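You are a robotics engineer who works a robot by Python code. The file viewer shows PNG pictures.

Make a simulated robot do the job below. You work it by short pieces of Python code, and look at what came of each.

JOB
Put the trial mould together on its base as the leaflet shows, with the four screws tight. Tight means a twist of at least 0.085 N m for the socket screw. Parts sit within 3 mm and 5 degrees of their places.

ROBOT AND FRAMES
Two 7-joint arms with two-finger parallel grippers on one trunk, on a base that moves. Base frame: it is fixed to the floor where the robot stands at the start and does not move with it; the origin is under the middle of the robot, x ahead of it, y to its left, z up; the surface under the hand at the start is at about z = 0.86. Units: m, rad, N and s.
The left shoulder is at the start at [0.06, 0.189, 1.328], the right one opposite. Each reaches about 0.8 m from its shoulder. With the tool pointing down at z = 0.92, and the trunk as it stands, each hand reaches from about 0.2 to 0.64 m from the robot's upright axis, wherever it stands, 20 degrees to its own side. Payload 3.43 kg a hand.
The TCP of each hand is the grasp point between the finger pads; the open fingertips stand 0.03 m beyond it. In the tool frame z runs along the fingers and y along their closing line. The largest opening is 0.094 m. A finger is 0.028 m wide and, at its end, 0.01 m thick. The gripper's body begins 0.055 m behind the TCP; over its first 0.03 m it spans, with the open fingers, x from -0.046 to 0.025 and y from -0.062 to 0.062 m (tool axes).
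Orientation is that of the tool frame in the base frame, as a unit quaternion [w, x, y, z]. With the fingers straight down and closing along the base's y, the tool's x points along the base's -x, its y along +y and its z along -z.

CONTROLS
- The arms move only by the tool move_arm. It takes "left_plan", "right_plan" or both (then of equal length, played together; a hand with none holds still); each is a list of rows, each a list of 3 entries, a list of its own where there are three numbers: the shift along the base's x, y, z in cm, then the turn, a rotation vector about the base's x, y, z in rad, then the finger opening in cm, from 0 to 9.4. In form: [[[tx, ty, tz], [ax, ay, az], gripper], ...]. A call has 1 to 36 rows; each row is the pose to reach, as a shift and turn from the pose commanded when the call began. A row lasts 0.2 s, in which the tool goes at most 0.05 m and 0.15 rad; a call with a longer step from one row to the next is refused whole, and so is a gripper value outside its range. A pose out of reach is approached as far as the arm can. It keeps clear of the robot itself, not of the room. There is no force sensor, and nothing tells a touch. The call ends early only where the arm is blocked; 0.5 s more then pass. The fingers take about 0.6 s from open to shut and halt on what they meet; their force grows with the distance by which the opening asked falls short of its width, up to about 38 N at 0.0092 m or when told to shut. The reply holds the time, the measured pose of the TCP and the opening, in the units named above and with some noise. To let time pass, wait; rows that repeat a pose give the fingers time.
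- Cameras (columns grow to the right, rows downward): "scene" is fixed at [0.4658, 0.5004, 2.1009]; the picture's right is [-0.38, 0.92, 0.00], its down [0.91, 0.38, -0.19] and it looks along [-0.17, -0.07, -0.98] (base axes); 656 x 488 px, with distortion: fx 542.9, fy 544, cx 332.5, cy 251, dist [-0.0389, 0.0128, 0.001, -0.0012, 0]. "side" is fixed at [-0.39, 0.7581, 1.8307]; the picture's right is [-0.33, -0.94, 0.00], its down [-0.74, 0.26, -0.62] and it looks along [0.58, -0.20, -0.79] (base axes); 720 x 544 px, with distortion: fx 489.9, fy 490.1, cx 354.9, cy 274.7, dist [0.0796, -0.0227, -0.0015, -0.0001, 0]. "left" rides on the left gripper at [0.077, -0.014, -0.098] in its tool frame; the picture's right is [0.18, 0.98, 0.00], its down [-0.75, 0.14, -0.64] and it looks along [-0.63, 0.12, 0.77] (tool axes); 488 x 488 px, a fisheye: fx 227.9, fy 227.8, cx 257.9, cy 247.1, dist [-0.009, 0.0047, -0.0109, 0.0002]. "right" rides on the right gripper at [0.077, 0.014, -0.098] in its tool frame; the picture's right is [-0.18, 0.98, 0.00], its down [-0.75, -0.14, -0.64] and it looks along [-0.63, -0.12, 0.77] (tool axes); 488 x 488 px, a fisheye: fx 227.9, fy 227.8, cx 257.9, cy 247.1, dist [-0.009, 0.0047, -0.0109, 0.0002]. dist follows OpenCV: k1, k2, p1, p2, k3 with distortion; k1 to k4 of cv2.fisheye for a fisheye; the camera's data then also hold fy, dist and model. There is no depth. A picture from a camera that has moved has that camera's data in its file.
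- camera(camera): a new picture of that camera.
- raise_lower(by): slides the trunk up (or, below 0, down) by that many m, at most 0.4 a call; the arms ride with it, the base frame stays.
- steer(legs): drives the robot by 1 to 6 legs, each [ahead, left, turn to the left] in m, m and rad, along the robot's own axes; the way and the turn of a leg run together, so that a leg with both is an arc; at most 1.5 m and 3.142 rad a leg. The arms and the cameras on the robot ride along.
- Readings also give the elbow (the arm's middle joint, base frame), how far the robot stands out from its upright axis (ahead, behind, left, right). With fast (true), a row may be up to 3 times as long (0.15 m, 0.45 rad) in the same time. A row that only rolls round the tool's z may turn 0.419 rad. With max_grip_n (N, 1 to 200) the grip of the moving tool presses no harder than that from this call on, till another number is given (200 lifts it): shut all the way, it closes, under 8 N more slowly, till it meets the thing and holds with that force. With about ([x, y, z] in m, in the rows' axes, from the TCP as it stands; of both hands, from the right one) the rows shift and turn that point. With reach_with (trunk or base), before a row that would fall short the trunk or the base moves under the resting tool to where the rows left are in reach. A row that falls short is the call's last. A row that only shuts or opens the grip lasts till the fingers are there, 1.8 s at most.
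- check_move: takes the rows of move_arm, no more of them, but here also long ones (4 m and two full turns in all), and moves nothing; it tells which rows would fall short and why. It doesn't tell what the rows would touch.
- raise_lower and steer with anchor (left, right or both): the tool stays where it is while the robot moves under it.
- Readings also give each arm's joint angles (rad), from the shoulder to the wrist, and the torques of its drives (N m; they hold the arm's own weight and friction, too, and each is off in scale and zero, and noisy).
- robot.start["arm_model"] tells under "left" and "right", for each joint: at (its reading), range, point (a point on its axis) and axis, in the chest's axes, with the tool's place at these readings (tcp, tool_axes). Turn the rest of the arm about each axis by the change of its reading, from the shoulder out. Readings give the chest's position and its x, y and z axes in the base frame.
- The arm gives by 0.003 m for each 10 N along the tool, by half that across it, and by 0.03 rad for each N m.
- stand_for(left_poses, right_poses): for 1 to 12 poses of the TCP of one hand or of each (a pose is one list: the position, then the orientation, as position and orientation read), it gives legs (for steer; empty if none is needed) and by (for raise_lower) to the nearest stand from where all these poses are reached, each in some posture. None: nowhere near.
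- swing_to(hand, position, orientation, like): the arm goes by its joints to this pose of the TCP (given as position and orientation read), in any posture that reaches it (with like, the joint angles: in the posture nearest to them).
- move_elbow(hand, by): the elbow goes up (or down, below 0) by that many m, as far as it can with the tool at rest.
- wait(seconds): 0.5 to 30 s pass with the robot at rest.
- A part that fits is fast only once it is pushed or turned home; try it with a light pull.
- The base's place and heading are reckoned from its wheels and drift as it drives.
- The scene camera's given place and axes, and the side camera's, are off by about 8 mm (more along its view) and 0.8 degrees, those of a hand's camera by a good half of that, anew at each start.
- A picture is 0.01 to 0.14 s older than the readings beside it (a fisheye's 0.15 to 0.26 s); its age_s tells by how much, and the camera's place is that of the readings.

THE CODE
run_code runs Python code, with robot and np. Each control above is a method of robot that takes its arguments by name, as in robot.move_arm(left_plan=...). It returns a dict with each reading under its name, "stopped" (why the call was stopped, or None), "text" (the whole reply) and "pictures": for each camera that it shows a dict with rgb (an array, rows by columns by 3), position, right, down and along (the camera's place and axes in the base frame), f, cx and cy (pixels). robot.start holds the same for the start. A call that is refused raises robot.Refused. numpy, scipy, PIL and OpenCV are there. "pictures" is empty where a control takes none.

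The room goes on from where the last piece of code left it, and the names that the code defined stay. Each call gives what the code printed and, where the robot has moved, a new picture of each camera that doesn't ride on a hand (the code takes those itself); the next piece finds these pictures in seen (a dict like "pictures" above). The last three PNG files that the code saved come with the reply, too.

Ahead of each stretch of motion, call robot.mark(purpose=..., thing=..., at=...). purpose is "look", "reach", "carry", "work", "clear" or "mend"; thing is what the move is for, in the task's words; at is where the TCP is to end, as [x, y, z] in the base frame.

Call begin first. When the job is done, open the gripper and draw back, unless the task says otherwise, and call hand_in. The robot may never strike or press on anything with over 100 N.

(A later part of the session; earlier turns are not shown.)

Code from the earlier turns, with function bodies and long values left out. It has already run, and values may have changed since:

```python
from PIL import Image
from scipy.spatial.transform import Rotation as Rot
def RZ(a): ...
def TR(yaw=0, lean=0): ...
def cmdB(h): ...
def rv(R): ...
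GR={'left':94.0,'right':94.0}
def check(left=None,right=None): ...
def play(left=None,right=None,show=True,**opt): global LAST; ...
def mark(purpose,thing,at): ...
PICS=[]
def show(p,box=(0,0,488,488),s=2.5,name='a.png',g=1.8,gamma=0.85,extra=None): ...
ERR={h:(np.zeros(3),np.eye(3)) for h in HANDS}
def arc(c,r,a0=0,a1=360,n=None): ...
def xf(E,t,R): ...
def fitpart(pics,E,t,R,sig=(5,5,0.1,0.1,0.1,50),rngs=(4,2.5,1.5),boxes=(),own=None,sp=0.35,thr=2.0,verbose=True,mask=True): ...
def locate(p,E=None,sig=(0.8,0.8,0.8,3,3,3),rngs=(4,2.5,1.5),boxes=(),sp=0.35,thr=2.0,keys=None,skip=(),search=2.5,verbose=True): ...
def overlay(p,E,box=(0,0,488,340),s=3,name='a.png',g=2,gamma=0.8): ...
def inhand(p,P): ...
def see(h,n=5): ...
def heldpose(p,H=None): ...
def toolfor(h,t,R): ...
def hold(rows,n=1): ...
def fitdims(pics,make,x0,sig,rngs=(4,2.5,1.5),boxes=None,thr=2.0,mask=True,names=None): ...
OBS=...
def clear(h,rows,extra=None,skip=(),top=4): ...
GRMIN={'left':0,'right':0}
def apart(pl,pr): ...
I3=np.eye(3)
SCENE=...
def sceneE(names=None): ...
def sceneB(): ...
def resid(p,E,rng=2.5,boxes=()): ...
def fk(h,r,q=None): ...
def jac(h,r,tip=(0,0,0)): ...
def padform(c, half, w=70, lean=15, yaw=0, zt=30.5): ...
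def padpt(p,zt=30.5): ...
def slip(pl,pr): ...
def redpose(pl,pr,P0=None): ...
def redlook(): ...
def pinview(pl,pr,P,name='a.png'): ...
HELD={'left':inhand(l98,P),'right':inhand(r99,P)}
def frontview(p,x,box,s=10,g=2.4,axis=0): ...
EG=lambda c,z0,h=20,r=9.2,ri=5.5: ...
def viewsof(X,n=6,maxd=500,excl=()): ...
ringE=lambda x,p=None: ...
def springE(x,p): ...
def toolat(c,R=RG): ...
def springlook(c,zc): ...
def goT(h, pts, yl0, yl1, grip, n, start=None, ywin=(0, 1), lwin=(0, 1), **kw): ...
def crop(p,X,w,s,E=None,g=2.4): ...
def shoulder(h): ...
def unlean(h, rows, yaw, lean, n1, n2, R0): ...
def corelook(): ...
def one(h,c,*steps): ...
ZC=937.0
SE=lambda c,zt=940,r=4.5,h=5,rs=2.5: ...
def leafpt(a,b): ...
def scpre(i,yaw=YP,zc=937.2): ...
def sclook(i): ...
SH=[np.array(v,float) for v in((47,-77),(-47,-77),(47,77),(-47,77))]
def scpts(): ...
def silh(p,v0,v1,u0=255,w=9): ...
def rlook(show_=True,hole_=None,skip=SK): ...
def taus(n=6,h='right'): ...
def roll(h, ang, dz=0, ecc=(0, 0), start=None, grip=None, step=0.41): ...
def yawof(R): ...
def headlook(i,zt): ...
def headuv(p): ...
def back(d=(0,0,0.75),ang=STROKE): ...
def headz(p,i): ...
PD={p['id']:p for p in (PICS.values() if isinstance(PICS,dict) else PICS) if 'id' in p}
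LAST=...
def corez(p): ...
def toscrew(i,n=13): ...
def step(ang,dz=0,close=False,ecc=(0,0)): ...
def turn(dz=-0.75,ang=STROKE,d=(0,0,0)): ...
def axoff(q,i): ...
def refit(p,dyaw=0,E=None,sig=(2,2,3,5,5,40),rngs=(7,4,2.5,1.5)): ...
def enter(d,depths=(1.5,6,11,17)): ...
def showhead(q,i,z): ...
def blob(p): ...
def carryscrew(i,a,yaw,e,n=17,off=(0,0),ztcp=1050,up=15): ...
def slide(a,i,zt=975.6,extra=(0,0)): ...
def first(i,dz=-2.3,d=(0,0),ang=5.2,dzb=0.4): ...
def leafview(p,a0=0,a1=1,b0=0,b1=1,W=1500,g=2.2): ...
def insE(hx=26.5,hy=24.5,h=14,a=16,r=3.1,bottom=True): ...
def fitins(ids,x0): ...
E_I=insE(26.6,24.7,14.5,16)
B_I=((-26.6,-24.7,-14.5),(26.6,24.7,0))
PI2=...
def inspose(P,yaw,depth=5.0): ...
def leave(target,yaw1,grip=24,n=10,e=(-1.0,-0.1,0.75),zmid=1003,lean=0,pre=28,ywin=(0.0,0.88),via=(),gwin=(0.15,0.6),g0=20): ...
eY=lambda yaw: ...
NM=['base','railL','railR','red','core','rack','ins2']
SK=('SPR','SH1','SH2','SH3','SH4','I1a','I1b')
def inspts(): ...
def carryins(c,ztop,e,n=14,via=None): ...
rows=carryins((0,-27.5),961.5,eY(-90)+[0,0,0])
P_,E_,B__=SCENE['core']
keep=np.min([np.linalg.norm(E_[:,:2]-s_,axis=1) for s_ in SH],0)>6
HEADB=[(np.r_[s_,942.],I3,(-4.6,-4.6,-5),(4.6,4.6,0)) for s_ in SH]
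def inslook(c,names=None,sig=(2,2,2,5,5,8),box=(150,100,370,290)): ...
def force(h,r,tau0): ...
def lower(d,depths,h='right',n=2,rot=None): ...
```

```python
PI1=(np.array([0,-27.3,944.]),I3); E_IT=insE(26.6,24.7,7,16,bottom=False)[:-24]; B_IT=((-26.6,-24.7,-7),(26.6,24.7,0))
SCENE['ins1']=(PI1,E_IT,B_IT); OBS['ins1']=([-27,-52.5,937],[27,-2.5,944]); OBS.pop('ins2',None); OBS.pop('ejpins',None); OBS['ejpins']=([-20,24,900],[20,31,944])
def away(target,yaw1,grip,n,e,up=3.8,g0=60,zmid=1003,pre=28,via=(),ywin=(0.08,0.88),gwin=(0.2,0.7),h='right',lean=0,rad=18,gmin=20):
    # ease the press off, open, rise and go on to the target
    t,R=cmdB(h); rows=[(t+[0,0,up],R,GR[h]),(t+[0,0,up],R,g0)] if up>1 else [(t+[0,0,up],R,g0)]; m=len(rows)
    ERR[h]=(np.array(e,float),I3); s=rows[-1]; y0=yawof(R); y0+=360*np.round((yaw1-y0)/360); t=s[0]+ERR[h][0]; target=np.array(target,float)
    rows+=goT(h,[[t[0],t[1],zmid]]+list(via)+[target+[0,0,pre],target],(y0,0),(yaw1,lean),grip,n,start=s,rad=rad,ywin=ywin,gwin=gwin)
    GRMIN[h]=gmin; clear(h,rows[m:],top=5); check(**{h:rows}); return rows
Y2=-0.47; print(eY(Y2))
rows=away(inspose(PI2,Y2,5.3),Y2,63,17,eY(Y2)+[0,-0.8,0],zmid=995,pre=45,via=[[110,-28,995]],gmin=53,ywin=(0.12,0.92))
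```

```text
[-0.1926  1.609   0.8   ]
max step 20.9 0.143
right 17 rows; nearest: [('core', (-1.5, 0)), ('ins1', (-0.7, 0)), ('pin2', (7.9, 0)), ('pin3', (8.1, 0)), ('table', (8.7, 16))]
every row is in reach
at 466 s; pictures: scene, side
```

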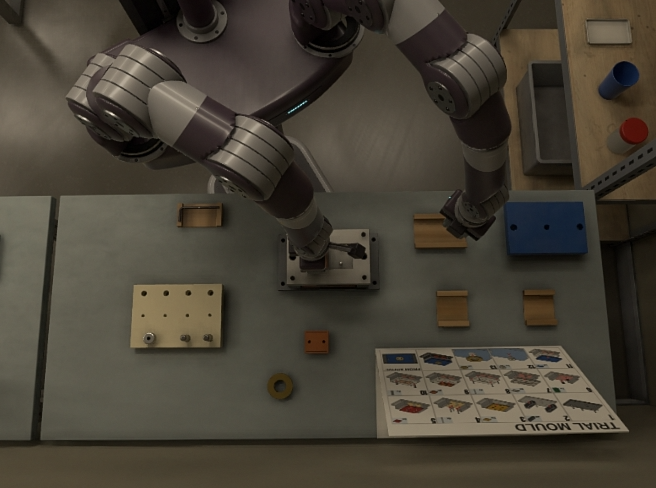

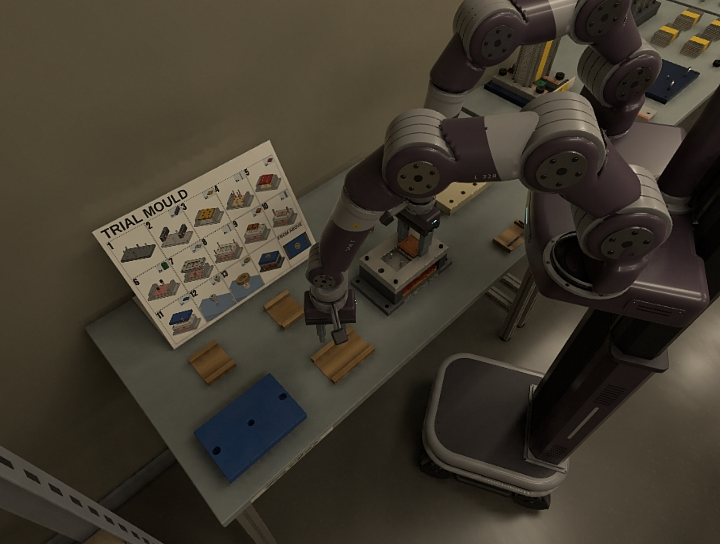

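```python
OBS['ins2']=([155.5,-55.3,858],[205,-2,872])
rows=away(inspose(PI2,Y2,5.3),Y2,63,19,eY(Y2)+[0,-0.8,0],zmid=995,pre=45,via=[[110,-28,995]],gmin=53,ywin=(0.12,0.82))
clear('right',rows[2:],skip=('core','ins1','pin2','pin3'))
mark('clear','orange insert',np.r_[0,-28,995]); 
mark('reach','orange insert',inspose(PI2,Y2,5.3))
r=play(right=hold(rows))
NM=['base','railL','railR','red','core','rack','ins1','ins2']
r185=see('right'); locate(r185,sceneE(NM),sig=(2,2,2,5,5,5),boxes=sceneB()+HEADB,skip=SK); r185['edgepts']=[]
overlay(r185,sceneE(NM),(0,0,488,340),3.5,'a.png',g=1.5);
```

```text
max step 18.7 0.146
right 19 rows; nearest: [('core', (-1.6, 0)), ('ins1', (-0.7, 0)), ('ins2', (4.0, 18)), ('pin2', (7.9, 0)), ('pin3', (8.1, 0))]
every row is in reach
right 19 rows; nearest: [('ins2', (4.0, 18)), ('table', (8.7, 18)), ('head0', (20.0, 7)), ('head1', (28.2, 2))]
right B [183.9 -35.4 902.4] err [ 3.6 -6.7  2. ] rot [-0.09  0.14 -0.09] grip 62.4 q [-0.17  1.26  0.46  0.94  0.    0.49  0.7 ] tau [-0.72, -15.4, -8.6, -3.05, -0.18, -0.21, -0.02]
t 471.0 stopped None chest z 1.3381
right 186 moved [ 0.27 -1.08  0.45 -4.24  0.06 -3.65] +- [0.15 0.08 0.14 0.87 2.92 0.82] {'I2a': [-0.3, -0.2], 'I2b': [0.2, -0.6]} edges 332 0.31
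   tool [180.44 -28.96 901.66] [-0.24  0.   -0.68] err [ 0.08 -0.27  1.25] [-4.2  0.1 -3.6]
at 471 s; pictures: scene, side, a.png
```

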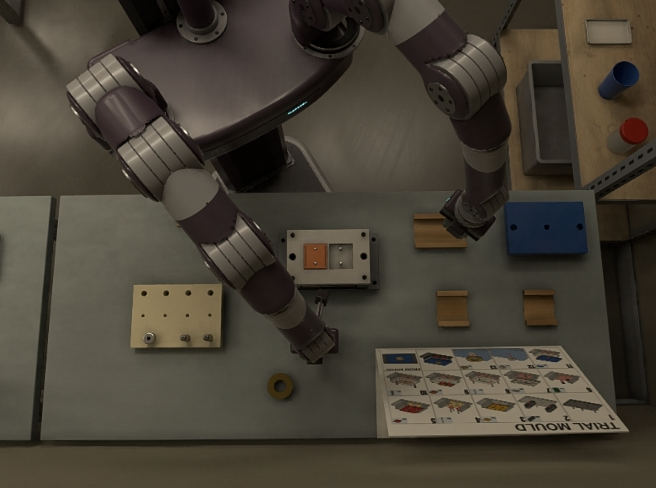

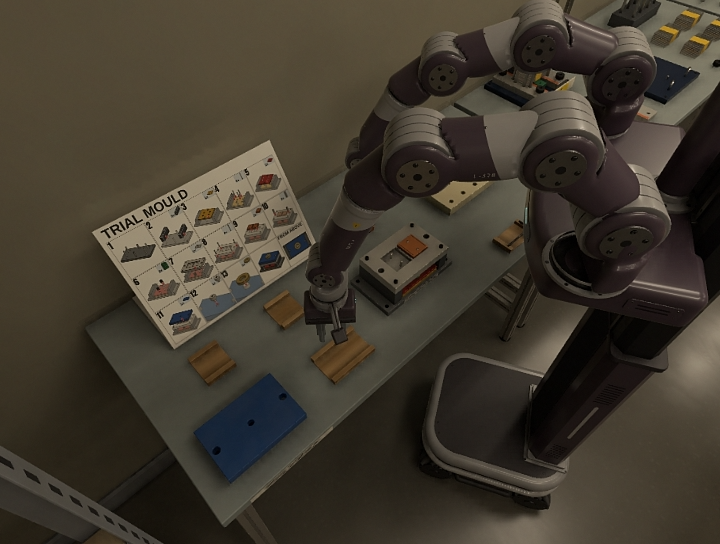

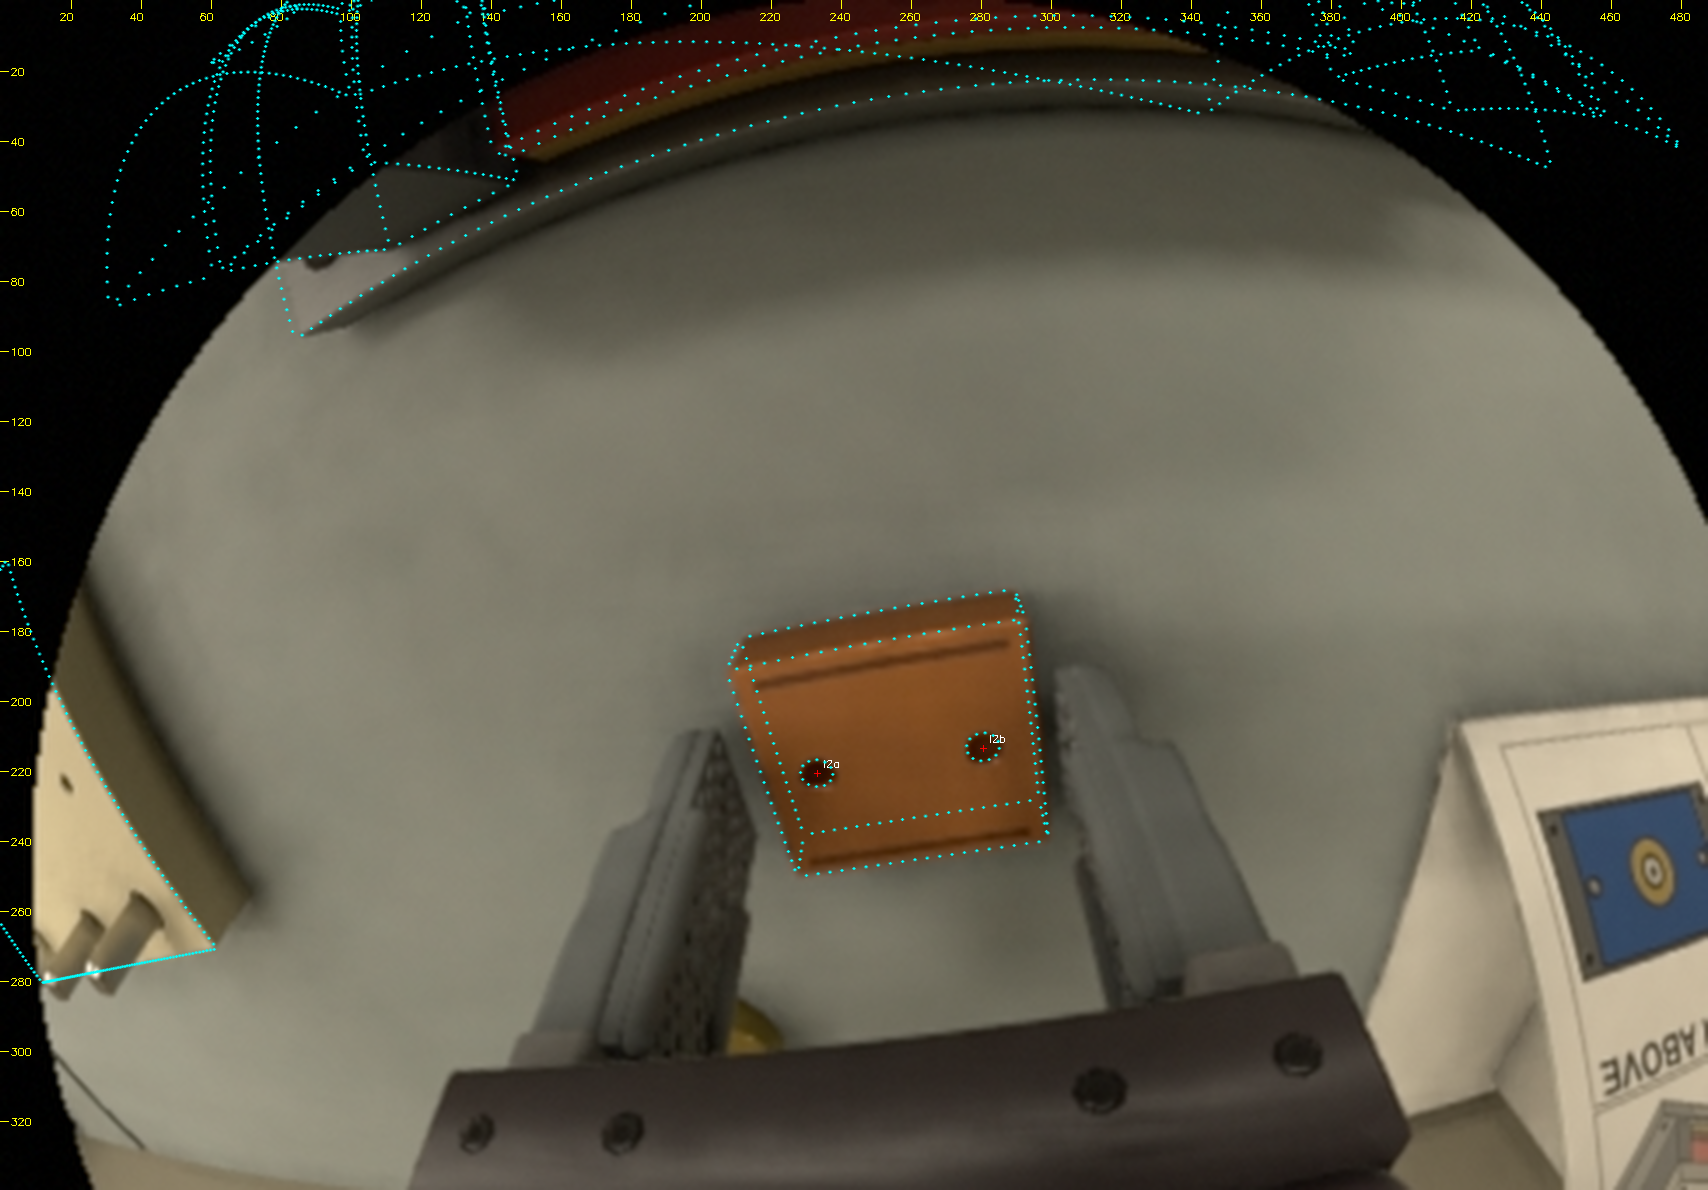

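```python
t,R=cmdB('right'); d=np.array([-0.2,0.7,-0.5]); tt,RR=r185['tool']
HELD['right']=(np.array([0.3,-0.4,29.1]),TR(Y2).T@PI2[1]); OBS.pop('ins2'); SCENE.pop('ins2'); NM=['base','railL','railR','red','core','rack','ins1']; SK=SK+('I2a','I2b')
pre=[(t+d,R,59),(t+d,R,0)]; GRMIN['right']=53
tt,RR=toolfor('right',np.array([0,27.5,962.]),RZ(np.pi)); print(tt,yawof(RR)); ERR['right']=(eY(90)+[0,0.3,0.2],I3); s=t+d+ERR['right'][0]
rr=goT('right',[np.r_[s[:2],985],[110,5,1008],np.r_[tt[:2],1004],tt],(Y2,0),(yawof(RR),0),0,18,start=pre[-1],rad=32,ywin=(0.06,0.88))
clear('right',rr,inspts(),skip=('table',),top=6); rows=pre+rr; check(right=rows); apart([cmdB('left')+(30,)],rows)
```

```text
[ -0.4     27.7999 991.1   ] 89.99579593181747
max step 21.7 0.134
right 18 rows; nearest: [('ins1', (6.4, 17)), ('ejpins', (7.5, 17)), ('pin0', (9.0, 17)), ('pin1', (9.0, 17)), ('core', (10.5, 17)), ('head2', (27.0, 17))]
every row is in reach
hands apart 147.8 18
at 471 s; pictures: scene, side
```

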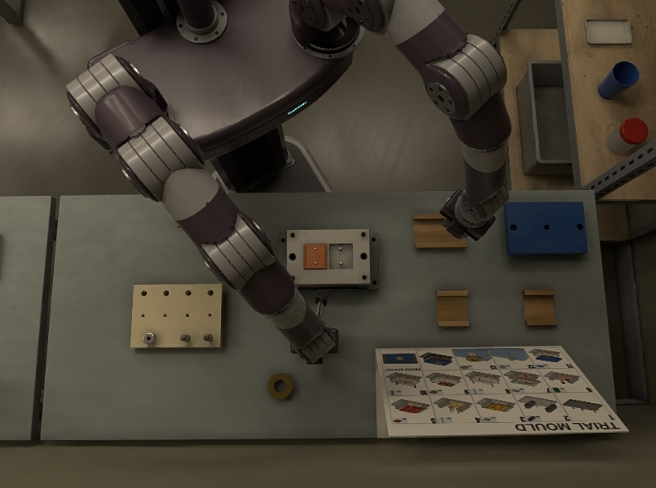

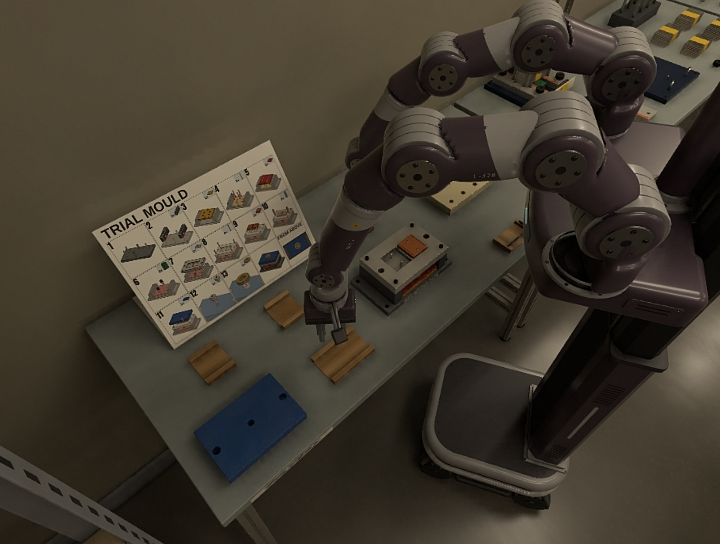

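```python
mark('carry','orange insert',tt)
r=play(right=hold(rows,2))
r186,P=inslook((0,27.5))
```

```text
right B [  3.9  23.4 991.4] err [ 4.3 -4.5  1.3] rot [-0.35  0.32  0.27] grip 53.7 q [-0.58  0.77  0.65  1.39  0.    0.33 -0.47] tau [-0.54, -13.93, -9.66, -2.84, -0.18, -0.08, -0.05]
t 476.0 stopped None chest z 1.3384
right 187 moved [ -0.15   0.57  -0.08 -14.92   2.9    4.67] +- [0.21 0.11 0.12 1.3  2.66 1.15] {} edges 383 0.26
   tool [ -0.55  28.37 991.02] [-0.54  0.8  90.26] err [-0.15  0.47  0.92] [-14.9   2.9   4.7]
fit [-0.07 -0.12  0.2   3.25 -0.14 -1.59] +- [0.13 0.14 0.24 3.53 3.86 4.25] n [98] med 0.25
insert [ -0.31  27.52 962.13] [  -0.25   -1.05 -179.82] in hand [ 0.43 -0.33 28.9 ]
at 476 s; pictures: scene, side, a.png
```

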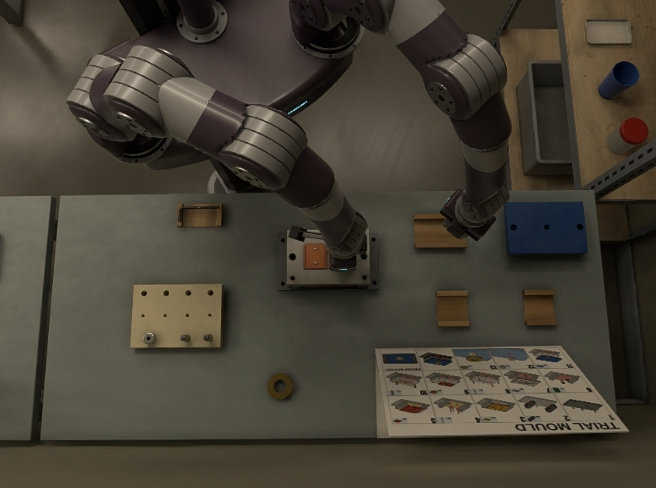

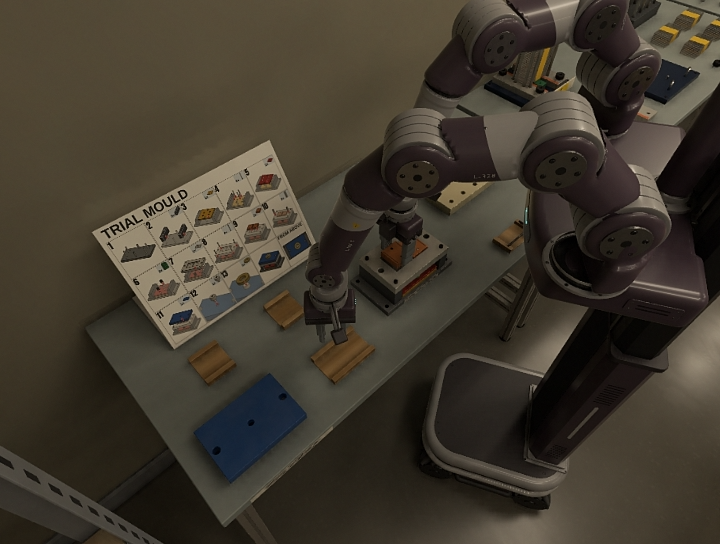

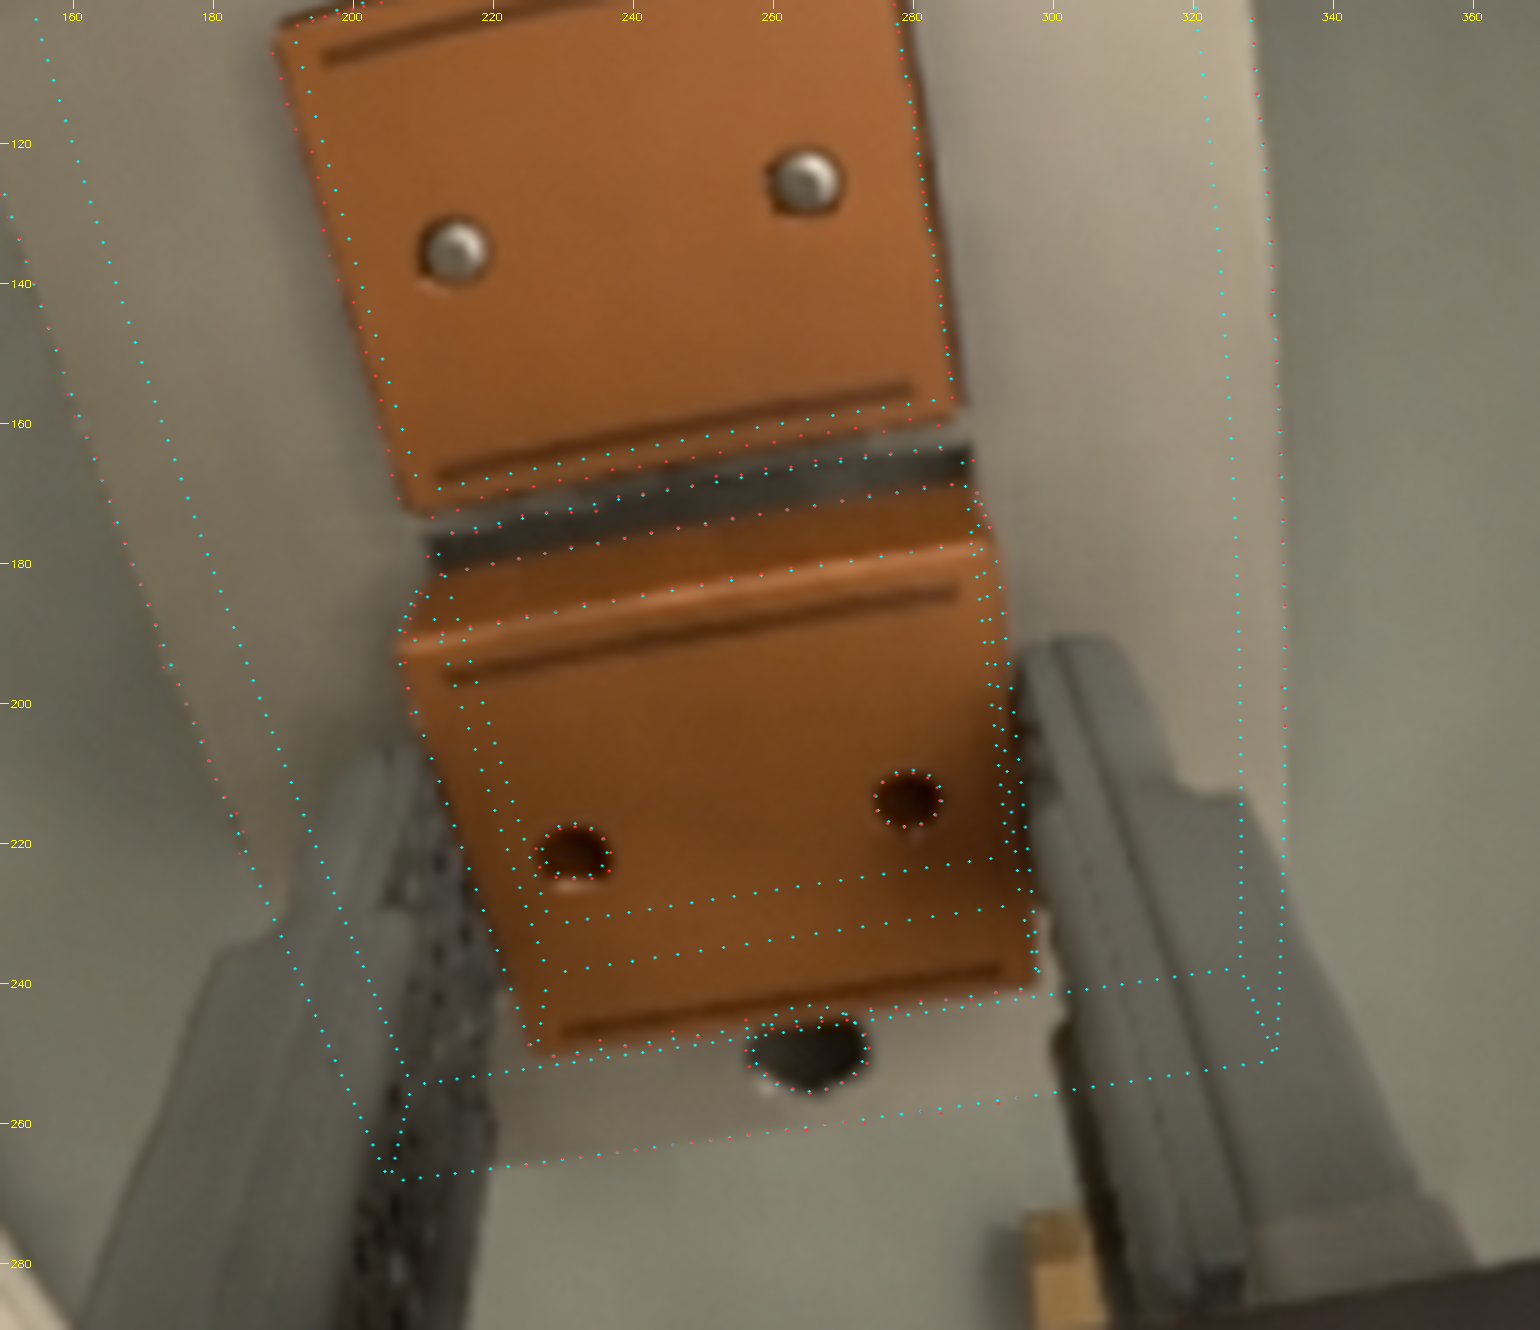

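```python
TAU0=np.array(LAST['right_joint torques'])
r=lower((0.3,0.1),(0.8,2.5,5,8,12),rot=(0.45,-0.1,-0.15),n=1); F=force('right',r,TAU0)
if F[2]>-5:
    lower((0,0),(2.5,5.5,8,9.8),n=1)
r187,P=inslook((0,27.5))
```

```text
right B [  3.   23.8 979.8] err [ 3.1 -4.   1.7] rot [-0.39  0.    0.32] grip 53.7 q [-0.58  0.8   0.66  1.37 -0.    0.3  -0.46] tau [0.13, -14.92, -9.52, -2.79, -0.34, -0.43, -0.1]
t 477.5 stopped None chest z 1.3384
force [ 1.2 -1.4  2.3]
right B [  3.2  23.3 973.7] err [ 3.4 -4.4  5.4] rot [-0.48 -0.06  0.26] grip 53.7 q [-0.58  0.82  0.66  1.35 -0.01  0.3  -0.45] tau [0.14, -10.4, -7.17, -2.29, -0.31, -0.37, -0.14]
t 478.5 stopped None chest z 1.3388
force [  0.9   1.7 -12.8]
right 188 moved [ 0.07  0.09  3.66 -4.26 -3.15  0.07] +- [0.14 0.09 0.1  1.21 2.36 1.04] {} edges 353 0.28
   tool [ -0.25  28.28 972.87] [-0.6   0.42 90.12] err [-0.08  0.56  4.58] [-19.2  -0.2   4.7]
fit [ 0.29 -0.18  0.18  1.72 -0.19 -0.08] +- [0.14 0.14 0.24 3.47 3.86 4.22] n [95] med 0.2
insert [  0.43  27.35 944.16] [   0.21   -0.57 -179.97] in hand [ 0.61 -0.62 28.73]
at 479 s; pictures: scene, side, a.png
```

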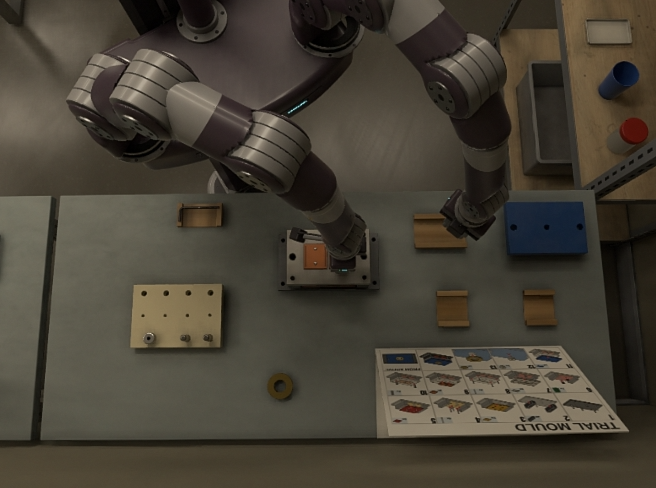

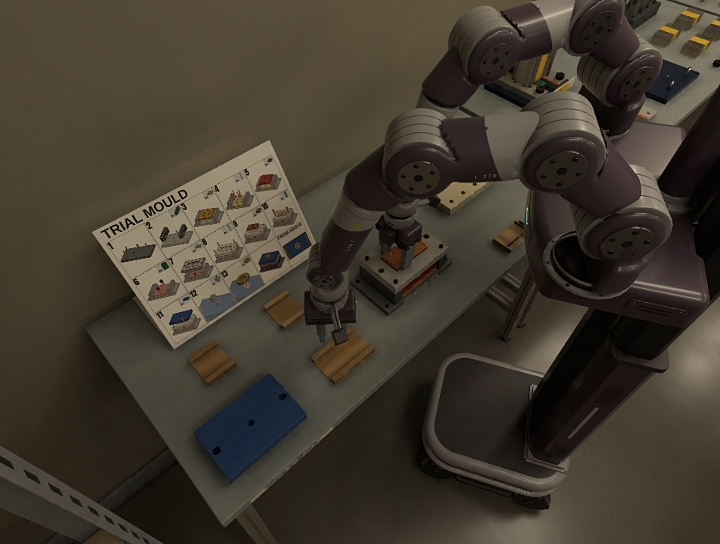

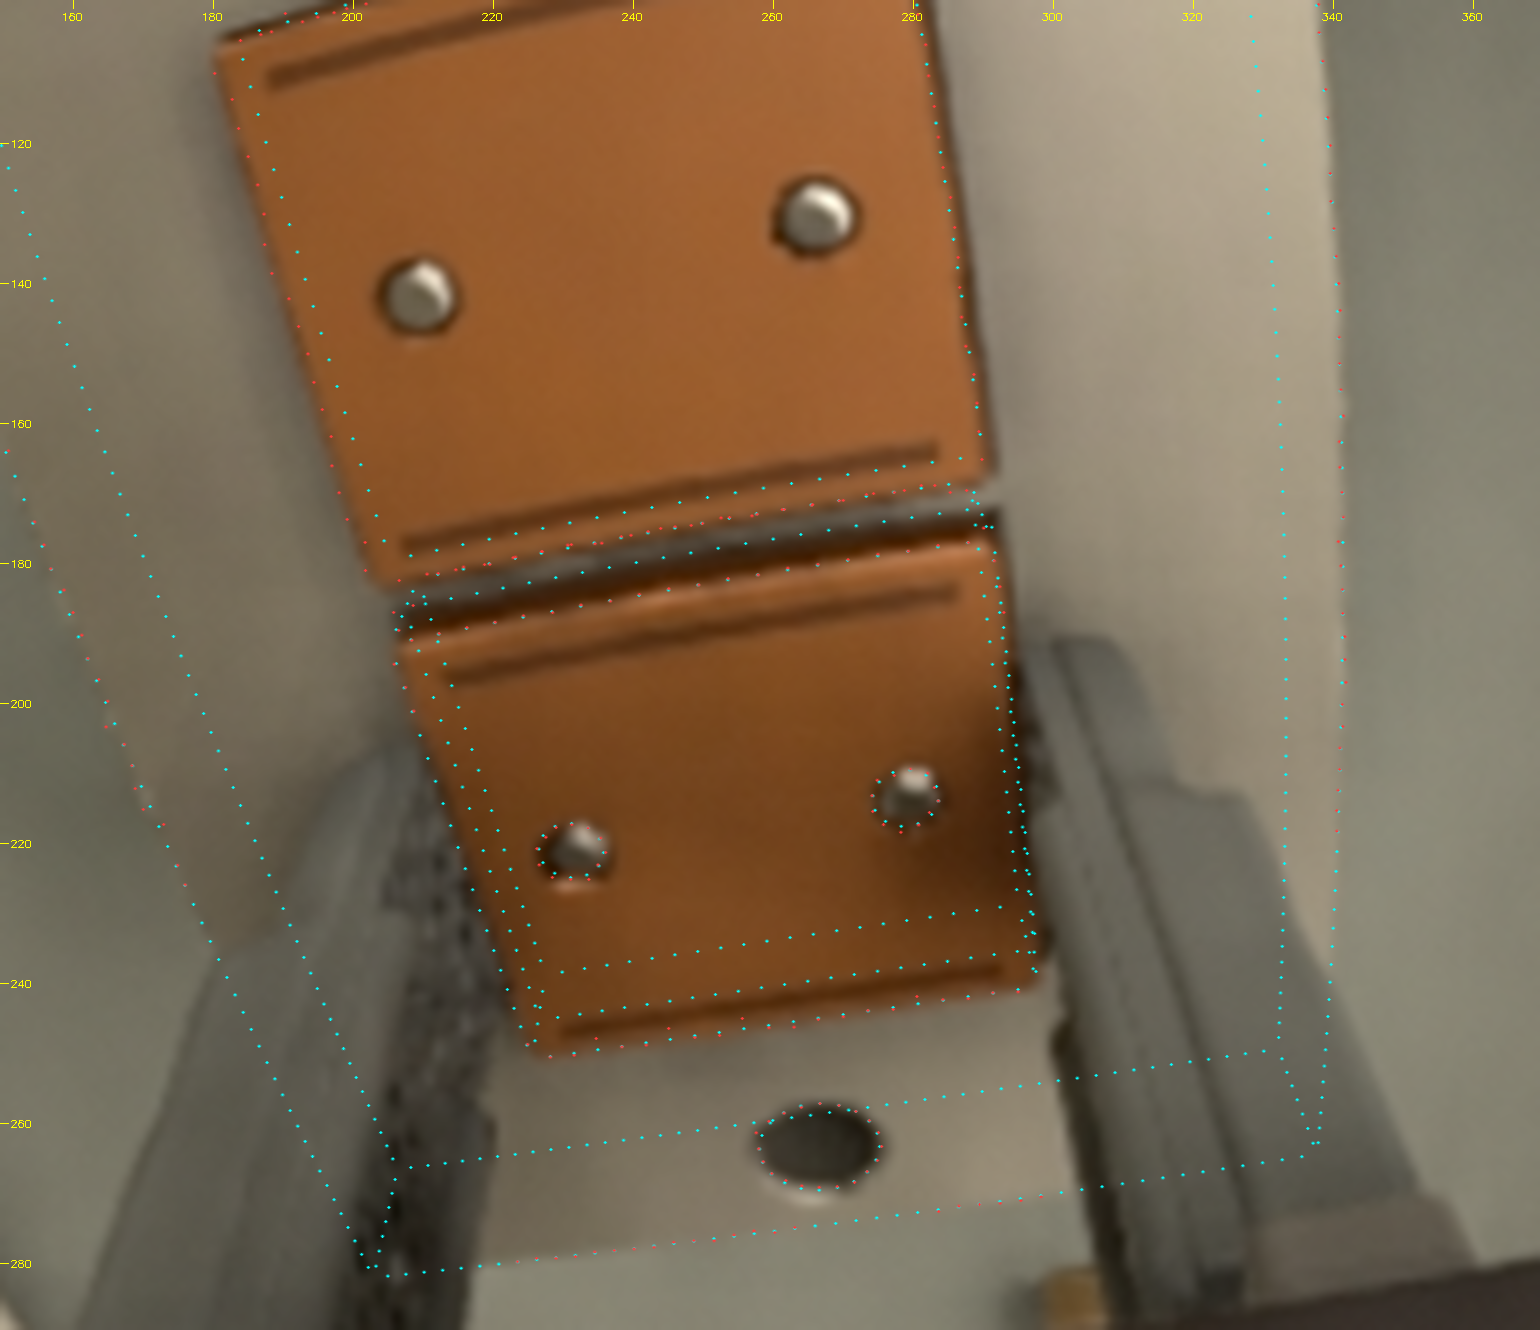

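```python
PI2=(np.array([0.2,27.4,944.]),I3); SCENE['ins2']=(PI2,E_IT,B_IT); OBS['ins2']=([-27,2.5,937],[27,52.5,944]); OBS.pop('ejpins'); NM=['base','railL','railR','red','core','rack','ins1','ins2']
P_,E_,B__=SCENE['core']; keep=~((abs(E_[:,0])<28.5)&(abs(E_[:,1])<54)); SCENE['core']=(P_,E_[keep],B__)
for p in PICS:
    if 'id' in p: PD.setdefault(p['id'],p)
def cylE(c,r,z0,z1,C,n=10):
    d=np.r_[np.array(c)-C[:2],0]; L=np.linalg.norm(d); d/=L; nrm=np.array([-d[1],d[0],0]); s=r/L; co=np.sqrt(max(1-s*s,0)); out=[]
    for sg in(-1,1):
        for z in np.linspace(z0,z1,n): out.append([*(np.r_[c,z]+r*(sg*co*nrm-s*d)),0,0,1])
    return np.array(out)
def halfarc(c,r,z,C,far=True,n=9,span=75):
    a=np.degrees(np.arctan2(c[1]-C[1],c[0]-C[0]))+(0 if far else 180); return arc((c[0],c[1],z),r,a-span,a+span,n)
for X in([170,-265,900],[170,-315,900],[169.5,-395,890]): print(viewsof(np.array(X,float),14))
ims=[]
for X,ids in(([170,-265,897],[i for _,i in viewsof(np.array([170,-265,900.]),5)]),([170,-315,897],[i for _,i in viewsof(np.array([170,-315,900.]),5)]),([169.5,-395,890],[i for _,i in viewsof(np.array([169.5,-395,890.]),5)])):
    ims.append(np.hstack([crop(PD[i],X,32,6,None,g=1.5) for i in ids]))
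Image.fromarray(np.vstack(ims)).save('a.png')
```

```text
[(205, 181), (223, 8), (224, 145), (249, 12), (267, 70), (267, 121), (267, 123), (267, 125), (268, 118), (278, 135), (278, 136), (278, 137), (278, 138), (278, 139)]
[(193, 126), (224, 10), (224, 182), (226, 159), (233, 181), (248, 8), (271, 12), (283, 121), (283, 123), (284, 118), (284, 125), (291, 13), (345, 27), (355, 134)]
[(183, 11), (204, 145), (207, 159), (212, 126), (216, 9), (257, 13), (285, 10), (286, 182), (294, 181), (306, 8), (327, 12), (329, 121), (329, 123), (330, 111)]
Traceback (most recent call last):
  File "code203", line 16, in <module>
    Image.fromarray(np.vstack(ims)).save('a.png')
                    ~~~~~~~~~^^^^^
ValueError: all the input array dimensions except for the concatenation axis must match exactly, but along dimension 1, the array at index 0 has size 1872 and the array at index 1 has size 1848
at 479 s; pictures: none, as the robot has not moved
```

```python
def tile(ims):
    W=max(sum(i.shape[1] for i in r) for r in ims); out=[]
    for r in ims:
        H=max(i.shape[0] for i in r); a=np.hstack([np.pad(i,((0,H-i.shape[0]),(0,0),(0,0))) for i in r]); out.append(np.pad(a,((0,0),(0,W-a.shape[1]),(0,0))))
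    return np.vstack(out)
def pinE(x,p,zb=881.7): 
    c=x[:2]; return np.vstack([cylE(c,x[2],zb+4,x[3]-3,p['Cc']),halfarc(c,x[2]-0.6,x[3],p['Cc'],True,7,60)])
G=[]; ims=[]
for c,ids,r0,z0 in(((170,-265),(181,8,145,121,135),6,913),((170,-315),(126,10,182,159,181),6,913),((169.5,-395),(11,145,159,126,9),12.5,896)):
    x=fitdims([PD[i] for i in ids],pinE,[c[0],c[1],r0,z0],(1,1,1,3),rngs=(2.5,1.5,1.2)); G.append(x)
    ims.append([crop(PD[i],np.r_[c,z0-14],30,6,pinE(x,PD[i]),g=1.5) for i in ids])
Image.fromarray(tile(ims)).save('a.png')
```

```text
dims [ 170.46 -265.05    6.49  912.82] +- [0.18 0.14 0.11 0.27] n [25, 25, 14, 27, 16] med 0.22
dims [ 170.63 -314.94    6.63  912.91] +- [0.16 0.12 0.09 0.2 ] n [26, 18, 27, 14, 26] med 0.22
dims [ 170.73 -395.18   12.13  896.12] +- [0.16 0.12 0.1  0.25] n [17, 27, 27, 27, 20] med 0.43
at 479 s; pictures: a.png
```

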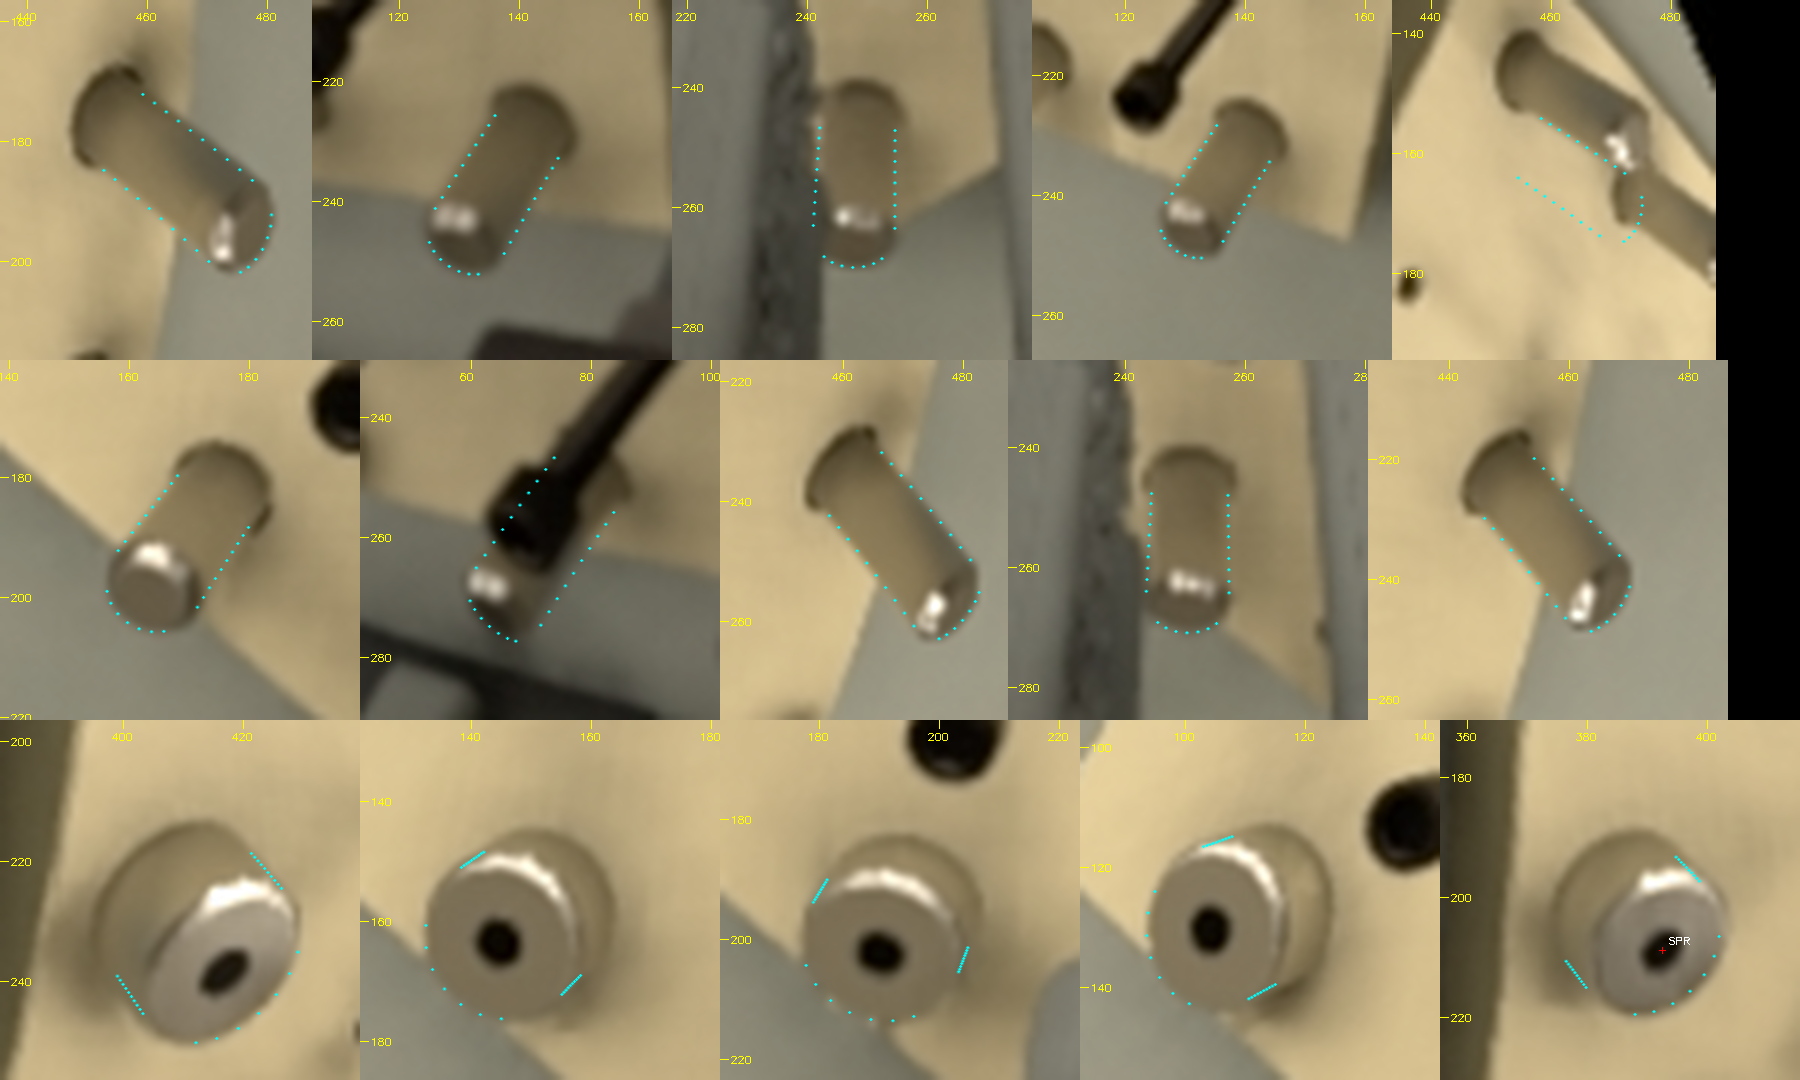

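```python
GP=[np.array([170.4,-265.0]),np.array([170.5,-315.0])]; GH=[np.array([0,77.]),np.array([0,-77.])]
def gppose(i,yaw=90): return np.r_[GP[i],927.4]-TR(yaw)@[0,-0.6,0]
rows=away(gppose(0),90,28,15,(-0.4,-1.6,1.1),up=3.6,zmid=1000,pre=35,via=[[120,-170,1000]],gmin=20,gwin=(0.3,0.7))
mark('reach','guide pin',gppose(0))
r=play(right=hold(rows))
def gplook(i):
    a=see('right'); locate(a,sceneE(NM),sig=(2,2,2,5,5,5),boxes=sceneB()+HEADB,skip=SK)
    x=fitdims([a],pinE,[*GP[i],6.5,912.9],(1,1,0.15,0.3),rngs=(2.5,1.5,1.2))
    Image.fromarray(tile([[overlay(a,pinE(x,a),(220,160,295,240),11,None,g=1.8),overlay(a,sceneE(NM),(0,0,488,440),2,None,g=1.5)]])).save('a.png'); return a,x
r190,x=gplook(0)
```

```text
max step 37.2 0.001
right 15 rows; nearest: [('ins2', (-3.1, 0)), ('pin0', (-1.8, 0)), ('pin1', (-0.8, 0)), ('core', (-0.4, 0)), ('gp0', (5.8, 12))]
every row is in reach
right B [ 174.5 -268.2  927.2] err [ 4.3 -4.8  0.9] rot [-0.25 -0.03  0.1 ] grip 28.4 q [ 0.35  0.88  0.74  1.39 -0.04  0.13 -1.36] tau [-0.89, -11.79, -7.57, -1.78, -0.15, -0.05, -0.03]
t 483.2 stopped None chest z 1.3397
right 189 moved [ 0.79 -0.03 -0.33 -5.33 -1.67  2.44] +- [0.16 0.3  0.35 1.74 2.68 0.84] {'BH1': [-0.3, 0.0]} edges 239 0.14
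   tool [ 170.59 -265.03  927.07] [-0.32  0.16 90.14] err [ 0.39 -1.63  0.77] [-5.3 -1.7  2.4]
dims [ 170.18 -264.73    6.41  912.9 ] +- [0.15 0.33 0.1  0.29] n [27] med 0.31
at 483 s; pictures: scene, side, a.png
```

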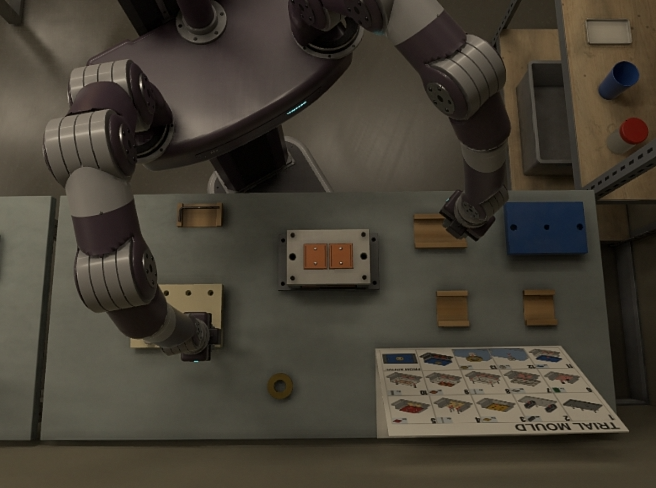

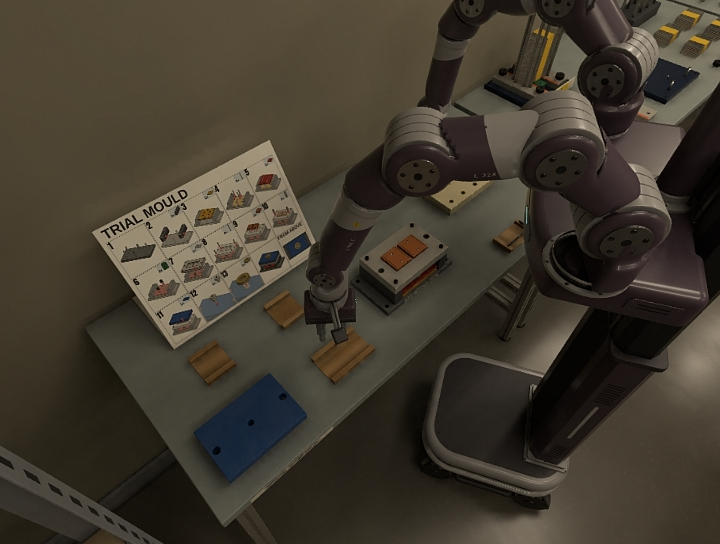

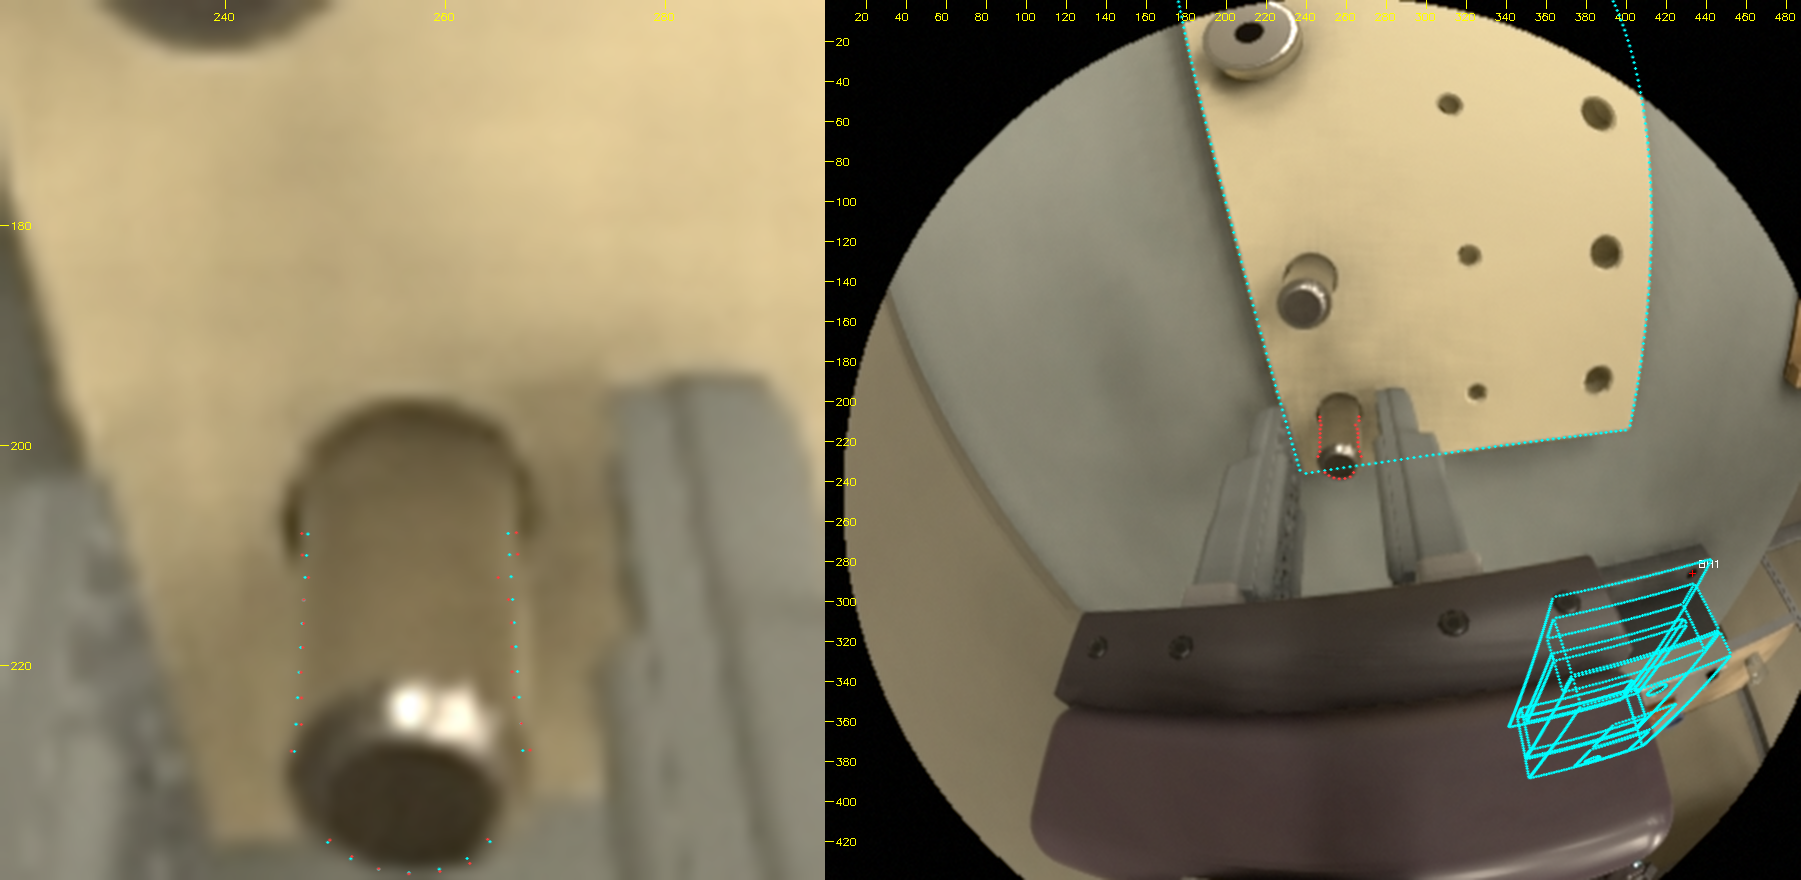

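```python
def gppts(): return np.array([[6.5*np.cos(a),-0.6+6.5*np.sin(a),z] for a in np.linspace(0,6.28,9) for z in np.linspace(15,70,12)])
def carrygp(i,a,x,e,n=16,ztcp=1010,via=()):
    OBS.pop('gp%d'%i,None); t,R=cmdB('right'); tt,RR=a['tool']; d=np.r_[x[:2],927.4]-TR(90)@[0,-0.6,0]-tt; print('shift',d.round(2))
    rows=[(t+d,R,19),(t+d,R,0)]; GRMIN['right']=13; ERR['right']=(np.array(e,float),I3); s=t+d+ERR['right'][0]; end=np.r_[GH[i],ztcp]-TR(90)@[0,-0.6,0]
    rr=goT('right',[s+[0,0,62]]+list(via)+[end+[0,0,17],end],(90,0),(90,0),0,n,start=rows[-1],rad=24)
    clear('right',rr,gppts(),skip=('rack','table'),top=5); rows+=rr; check(right=rows); return rows,end
rows,end=carrygp(0,r190,x,(-0.1,0.5,0.9),via=[[85,-100,1028]])
def gphold(i,box=(215,150,300,245)):
    a=see('right'); t,R=a['tool']; hb=[(t+R@[0,-0.6,0],R,(-8,-8,10),(8,8,72))]
    locate(a,sceneE(NM),sig=(2,2,2,5,5,5),boxes=sceneB()+HEADB+hb,skip=SK); a['edgepts']=[]; t,R=a['tool']
    E=np.vstack([xf(arc((0,-0.6,z),6.5,n=16),t,R) for z in(14.5,65.7)]+[arc((*GH[i],ZC),7,n=18)])
    print('axis at core',(t+R@[0,-0.6,t[2]-937]).round(2))
    Image.fromarray(tile([[overlay(a,E,box,10,None,g=1.8),show(a,box,10,None,g=2.6)]])).save('a.png'); return a
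mark('carry','guide pin',end)
r=play(right=hold(rows,2))
r191=gphold(0)
```

```text
shift [-1.01  0.3   0.33]
max step 39.7 0.0
right 16 rows; nearest: [('core', (3.0, 15)), ('ins2', (10.2, 13)), ('pin0', (13.3, 12)), ('ins1', (14.1, 11)), ('head0', (19.4, 9))]
every row is in reach
right B [   1.6   71.2 1010.7] err [ 2.1 -5.3  1.6] rot [-0.32  0.07  0.26] grip 12.3 q [-0.64  0.83  0.55  1.28 -0.01  0.48 -0.41] tau [-0.74, -13.75, -9.74, -3.35, -0.24, -0.04, 0.02]
t 488.2 stopped None chest z 1.3381
right 190 moved [-0.25 -0.21  0.46 -8.35 -3.7   3.61] +- [0.25 0.21 0.21 2.44 2.81 1.09] {} edges 308 0.23
   tool [  -0.85   76.79 1010.46] [-0.54  0.21 90.21] err [-0.35  0.29  1.36] [-8.3 -3.7  3.6]
axis at core [  0.03  76.18 937.01]
at 488 s; pictures: scene, side, a.png
```

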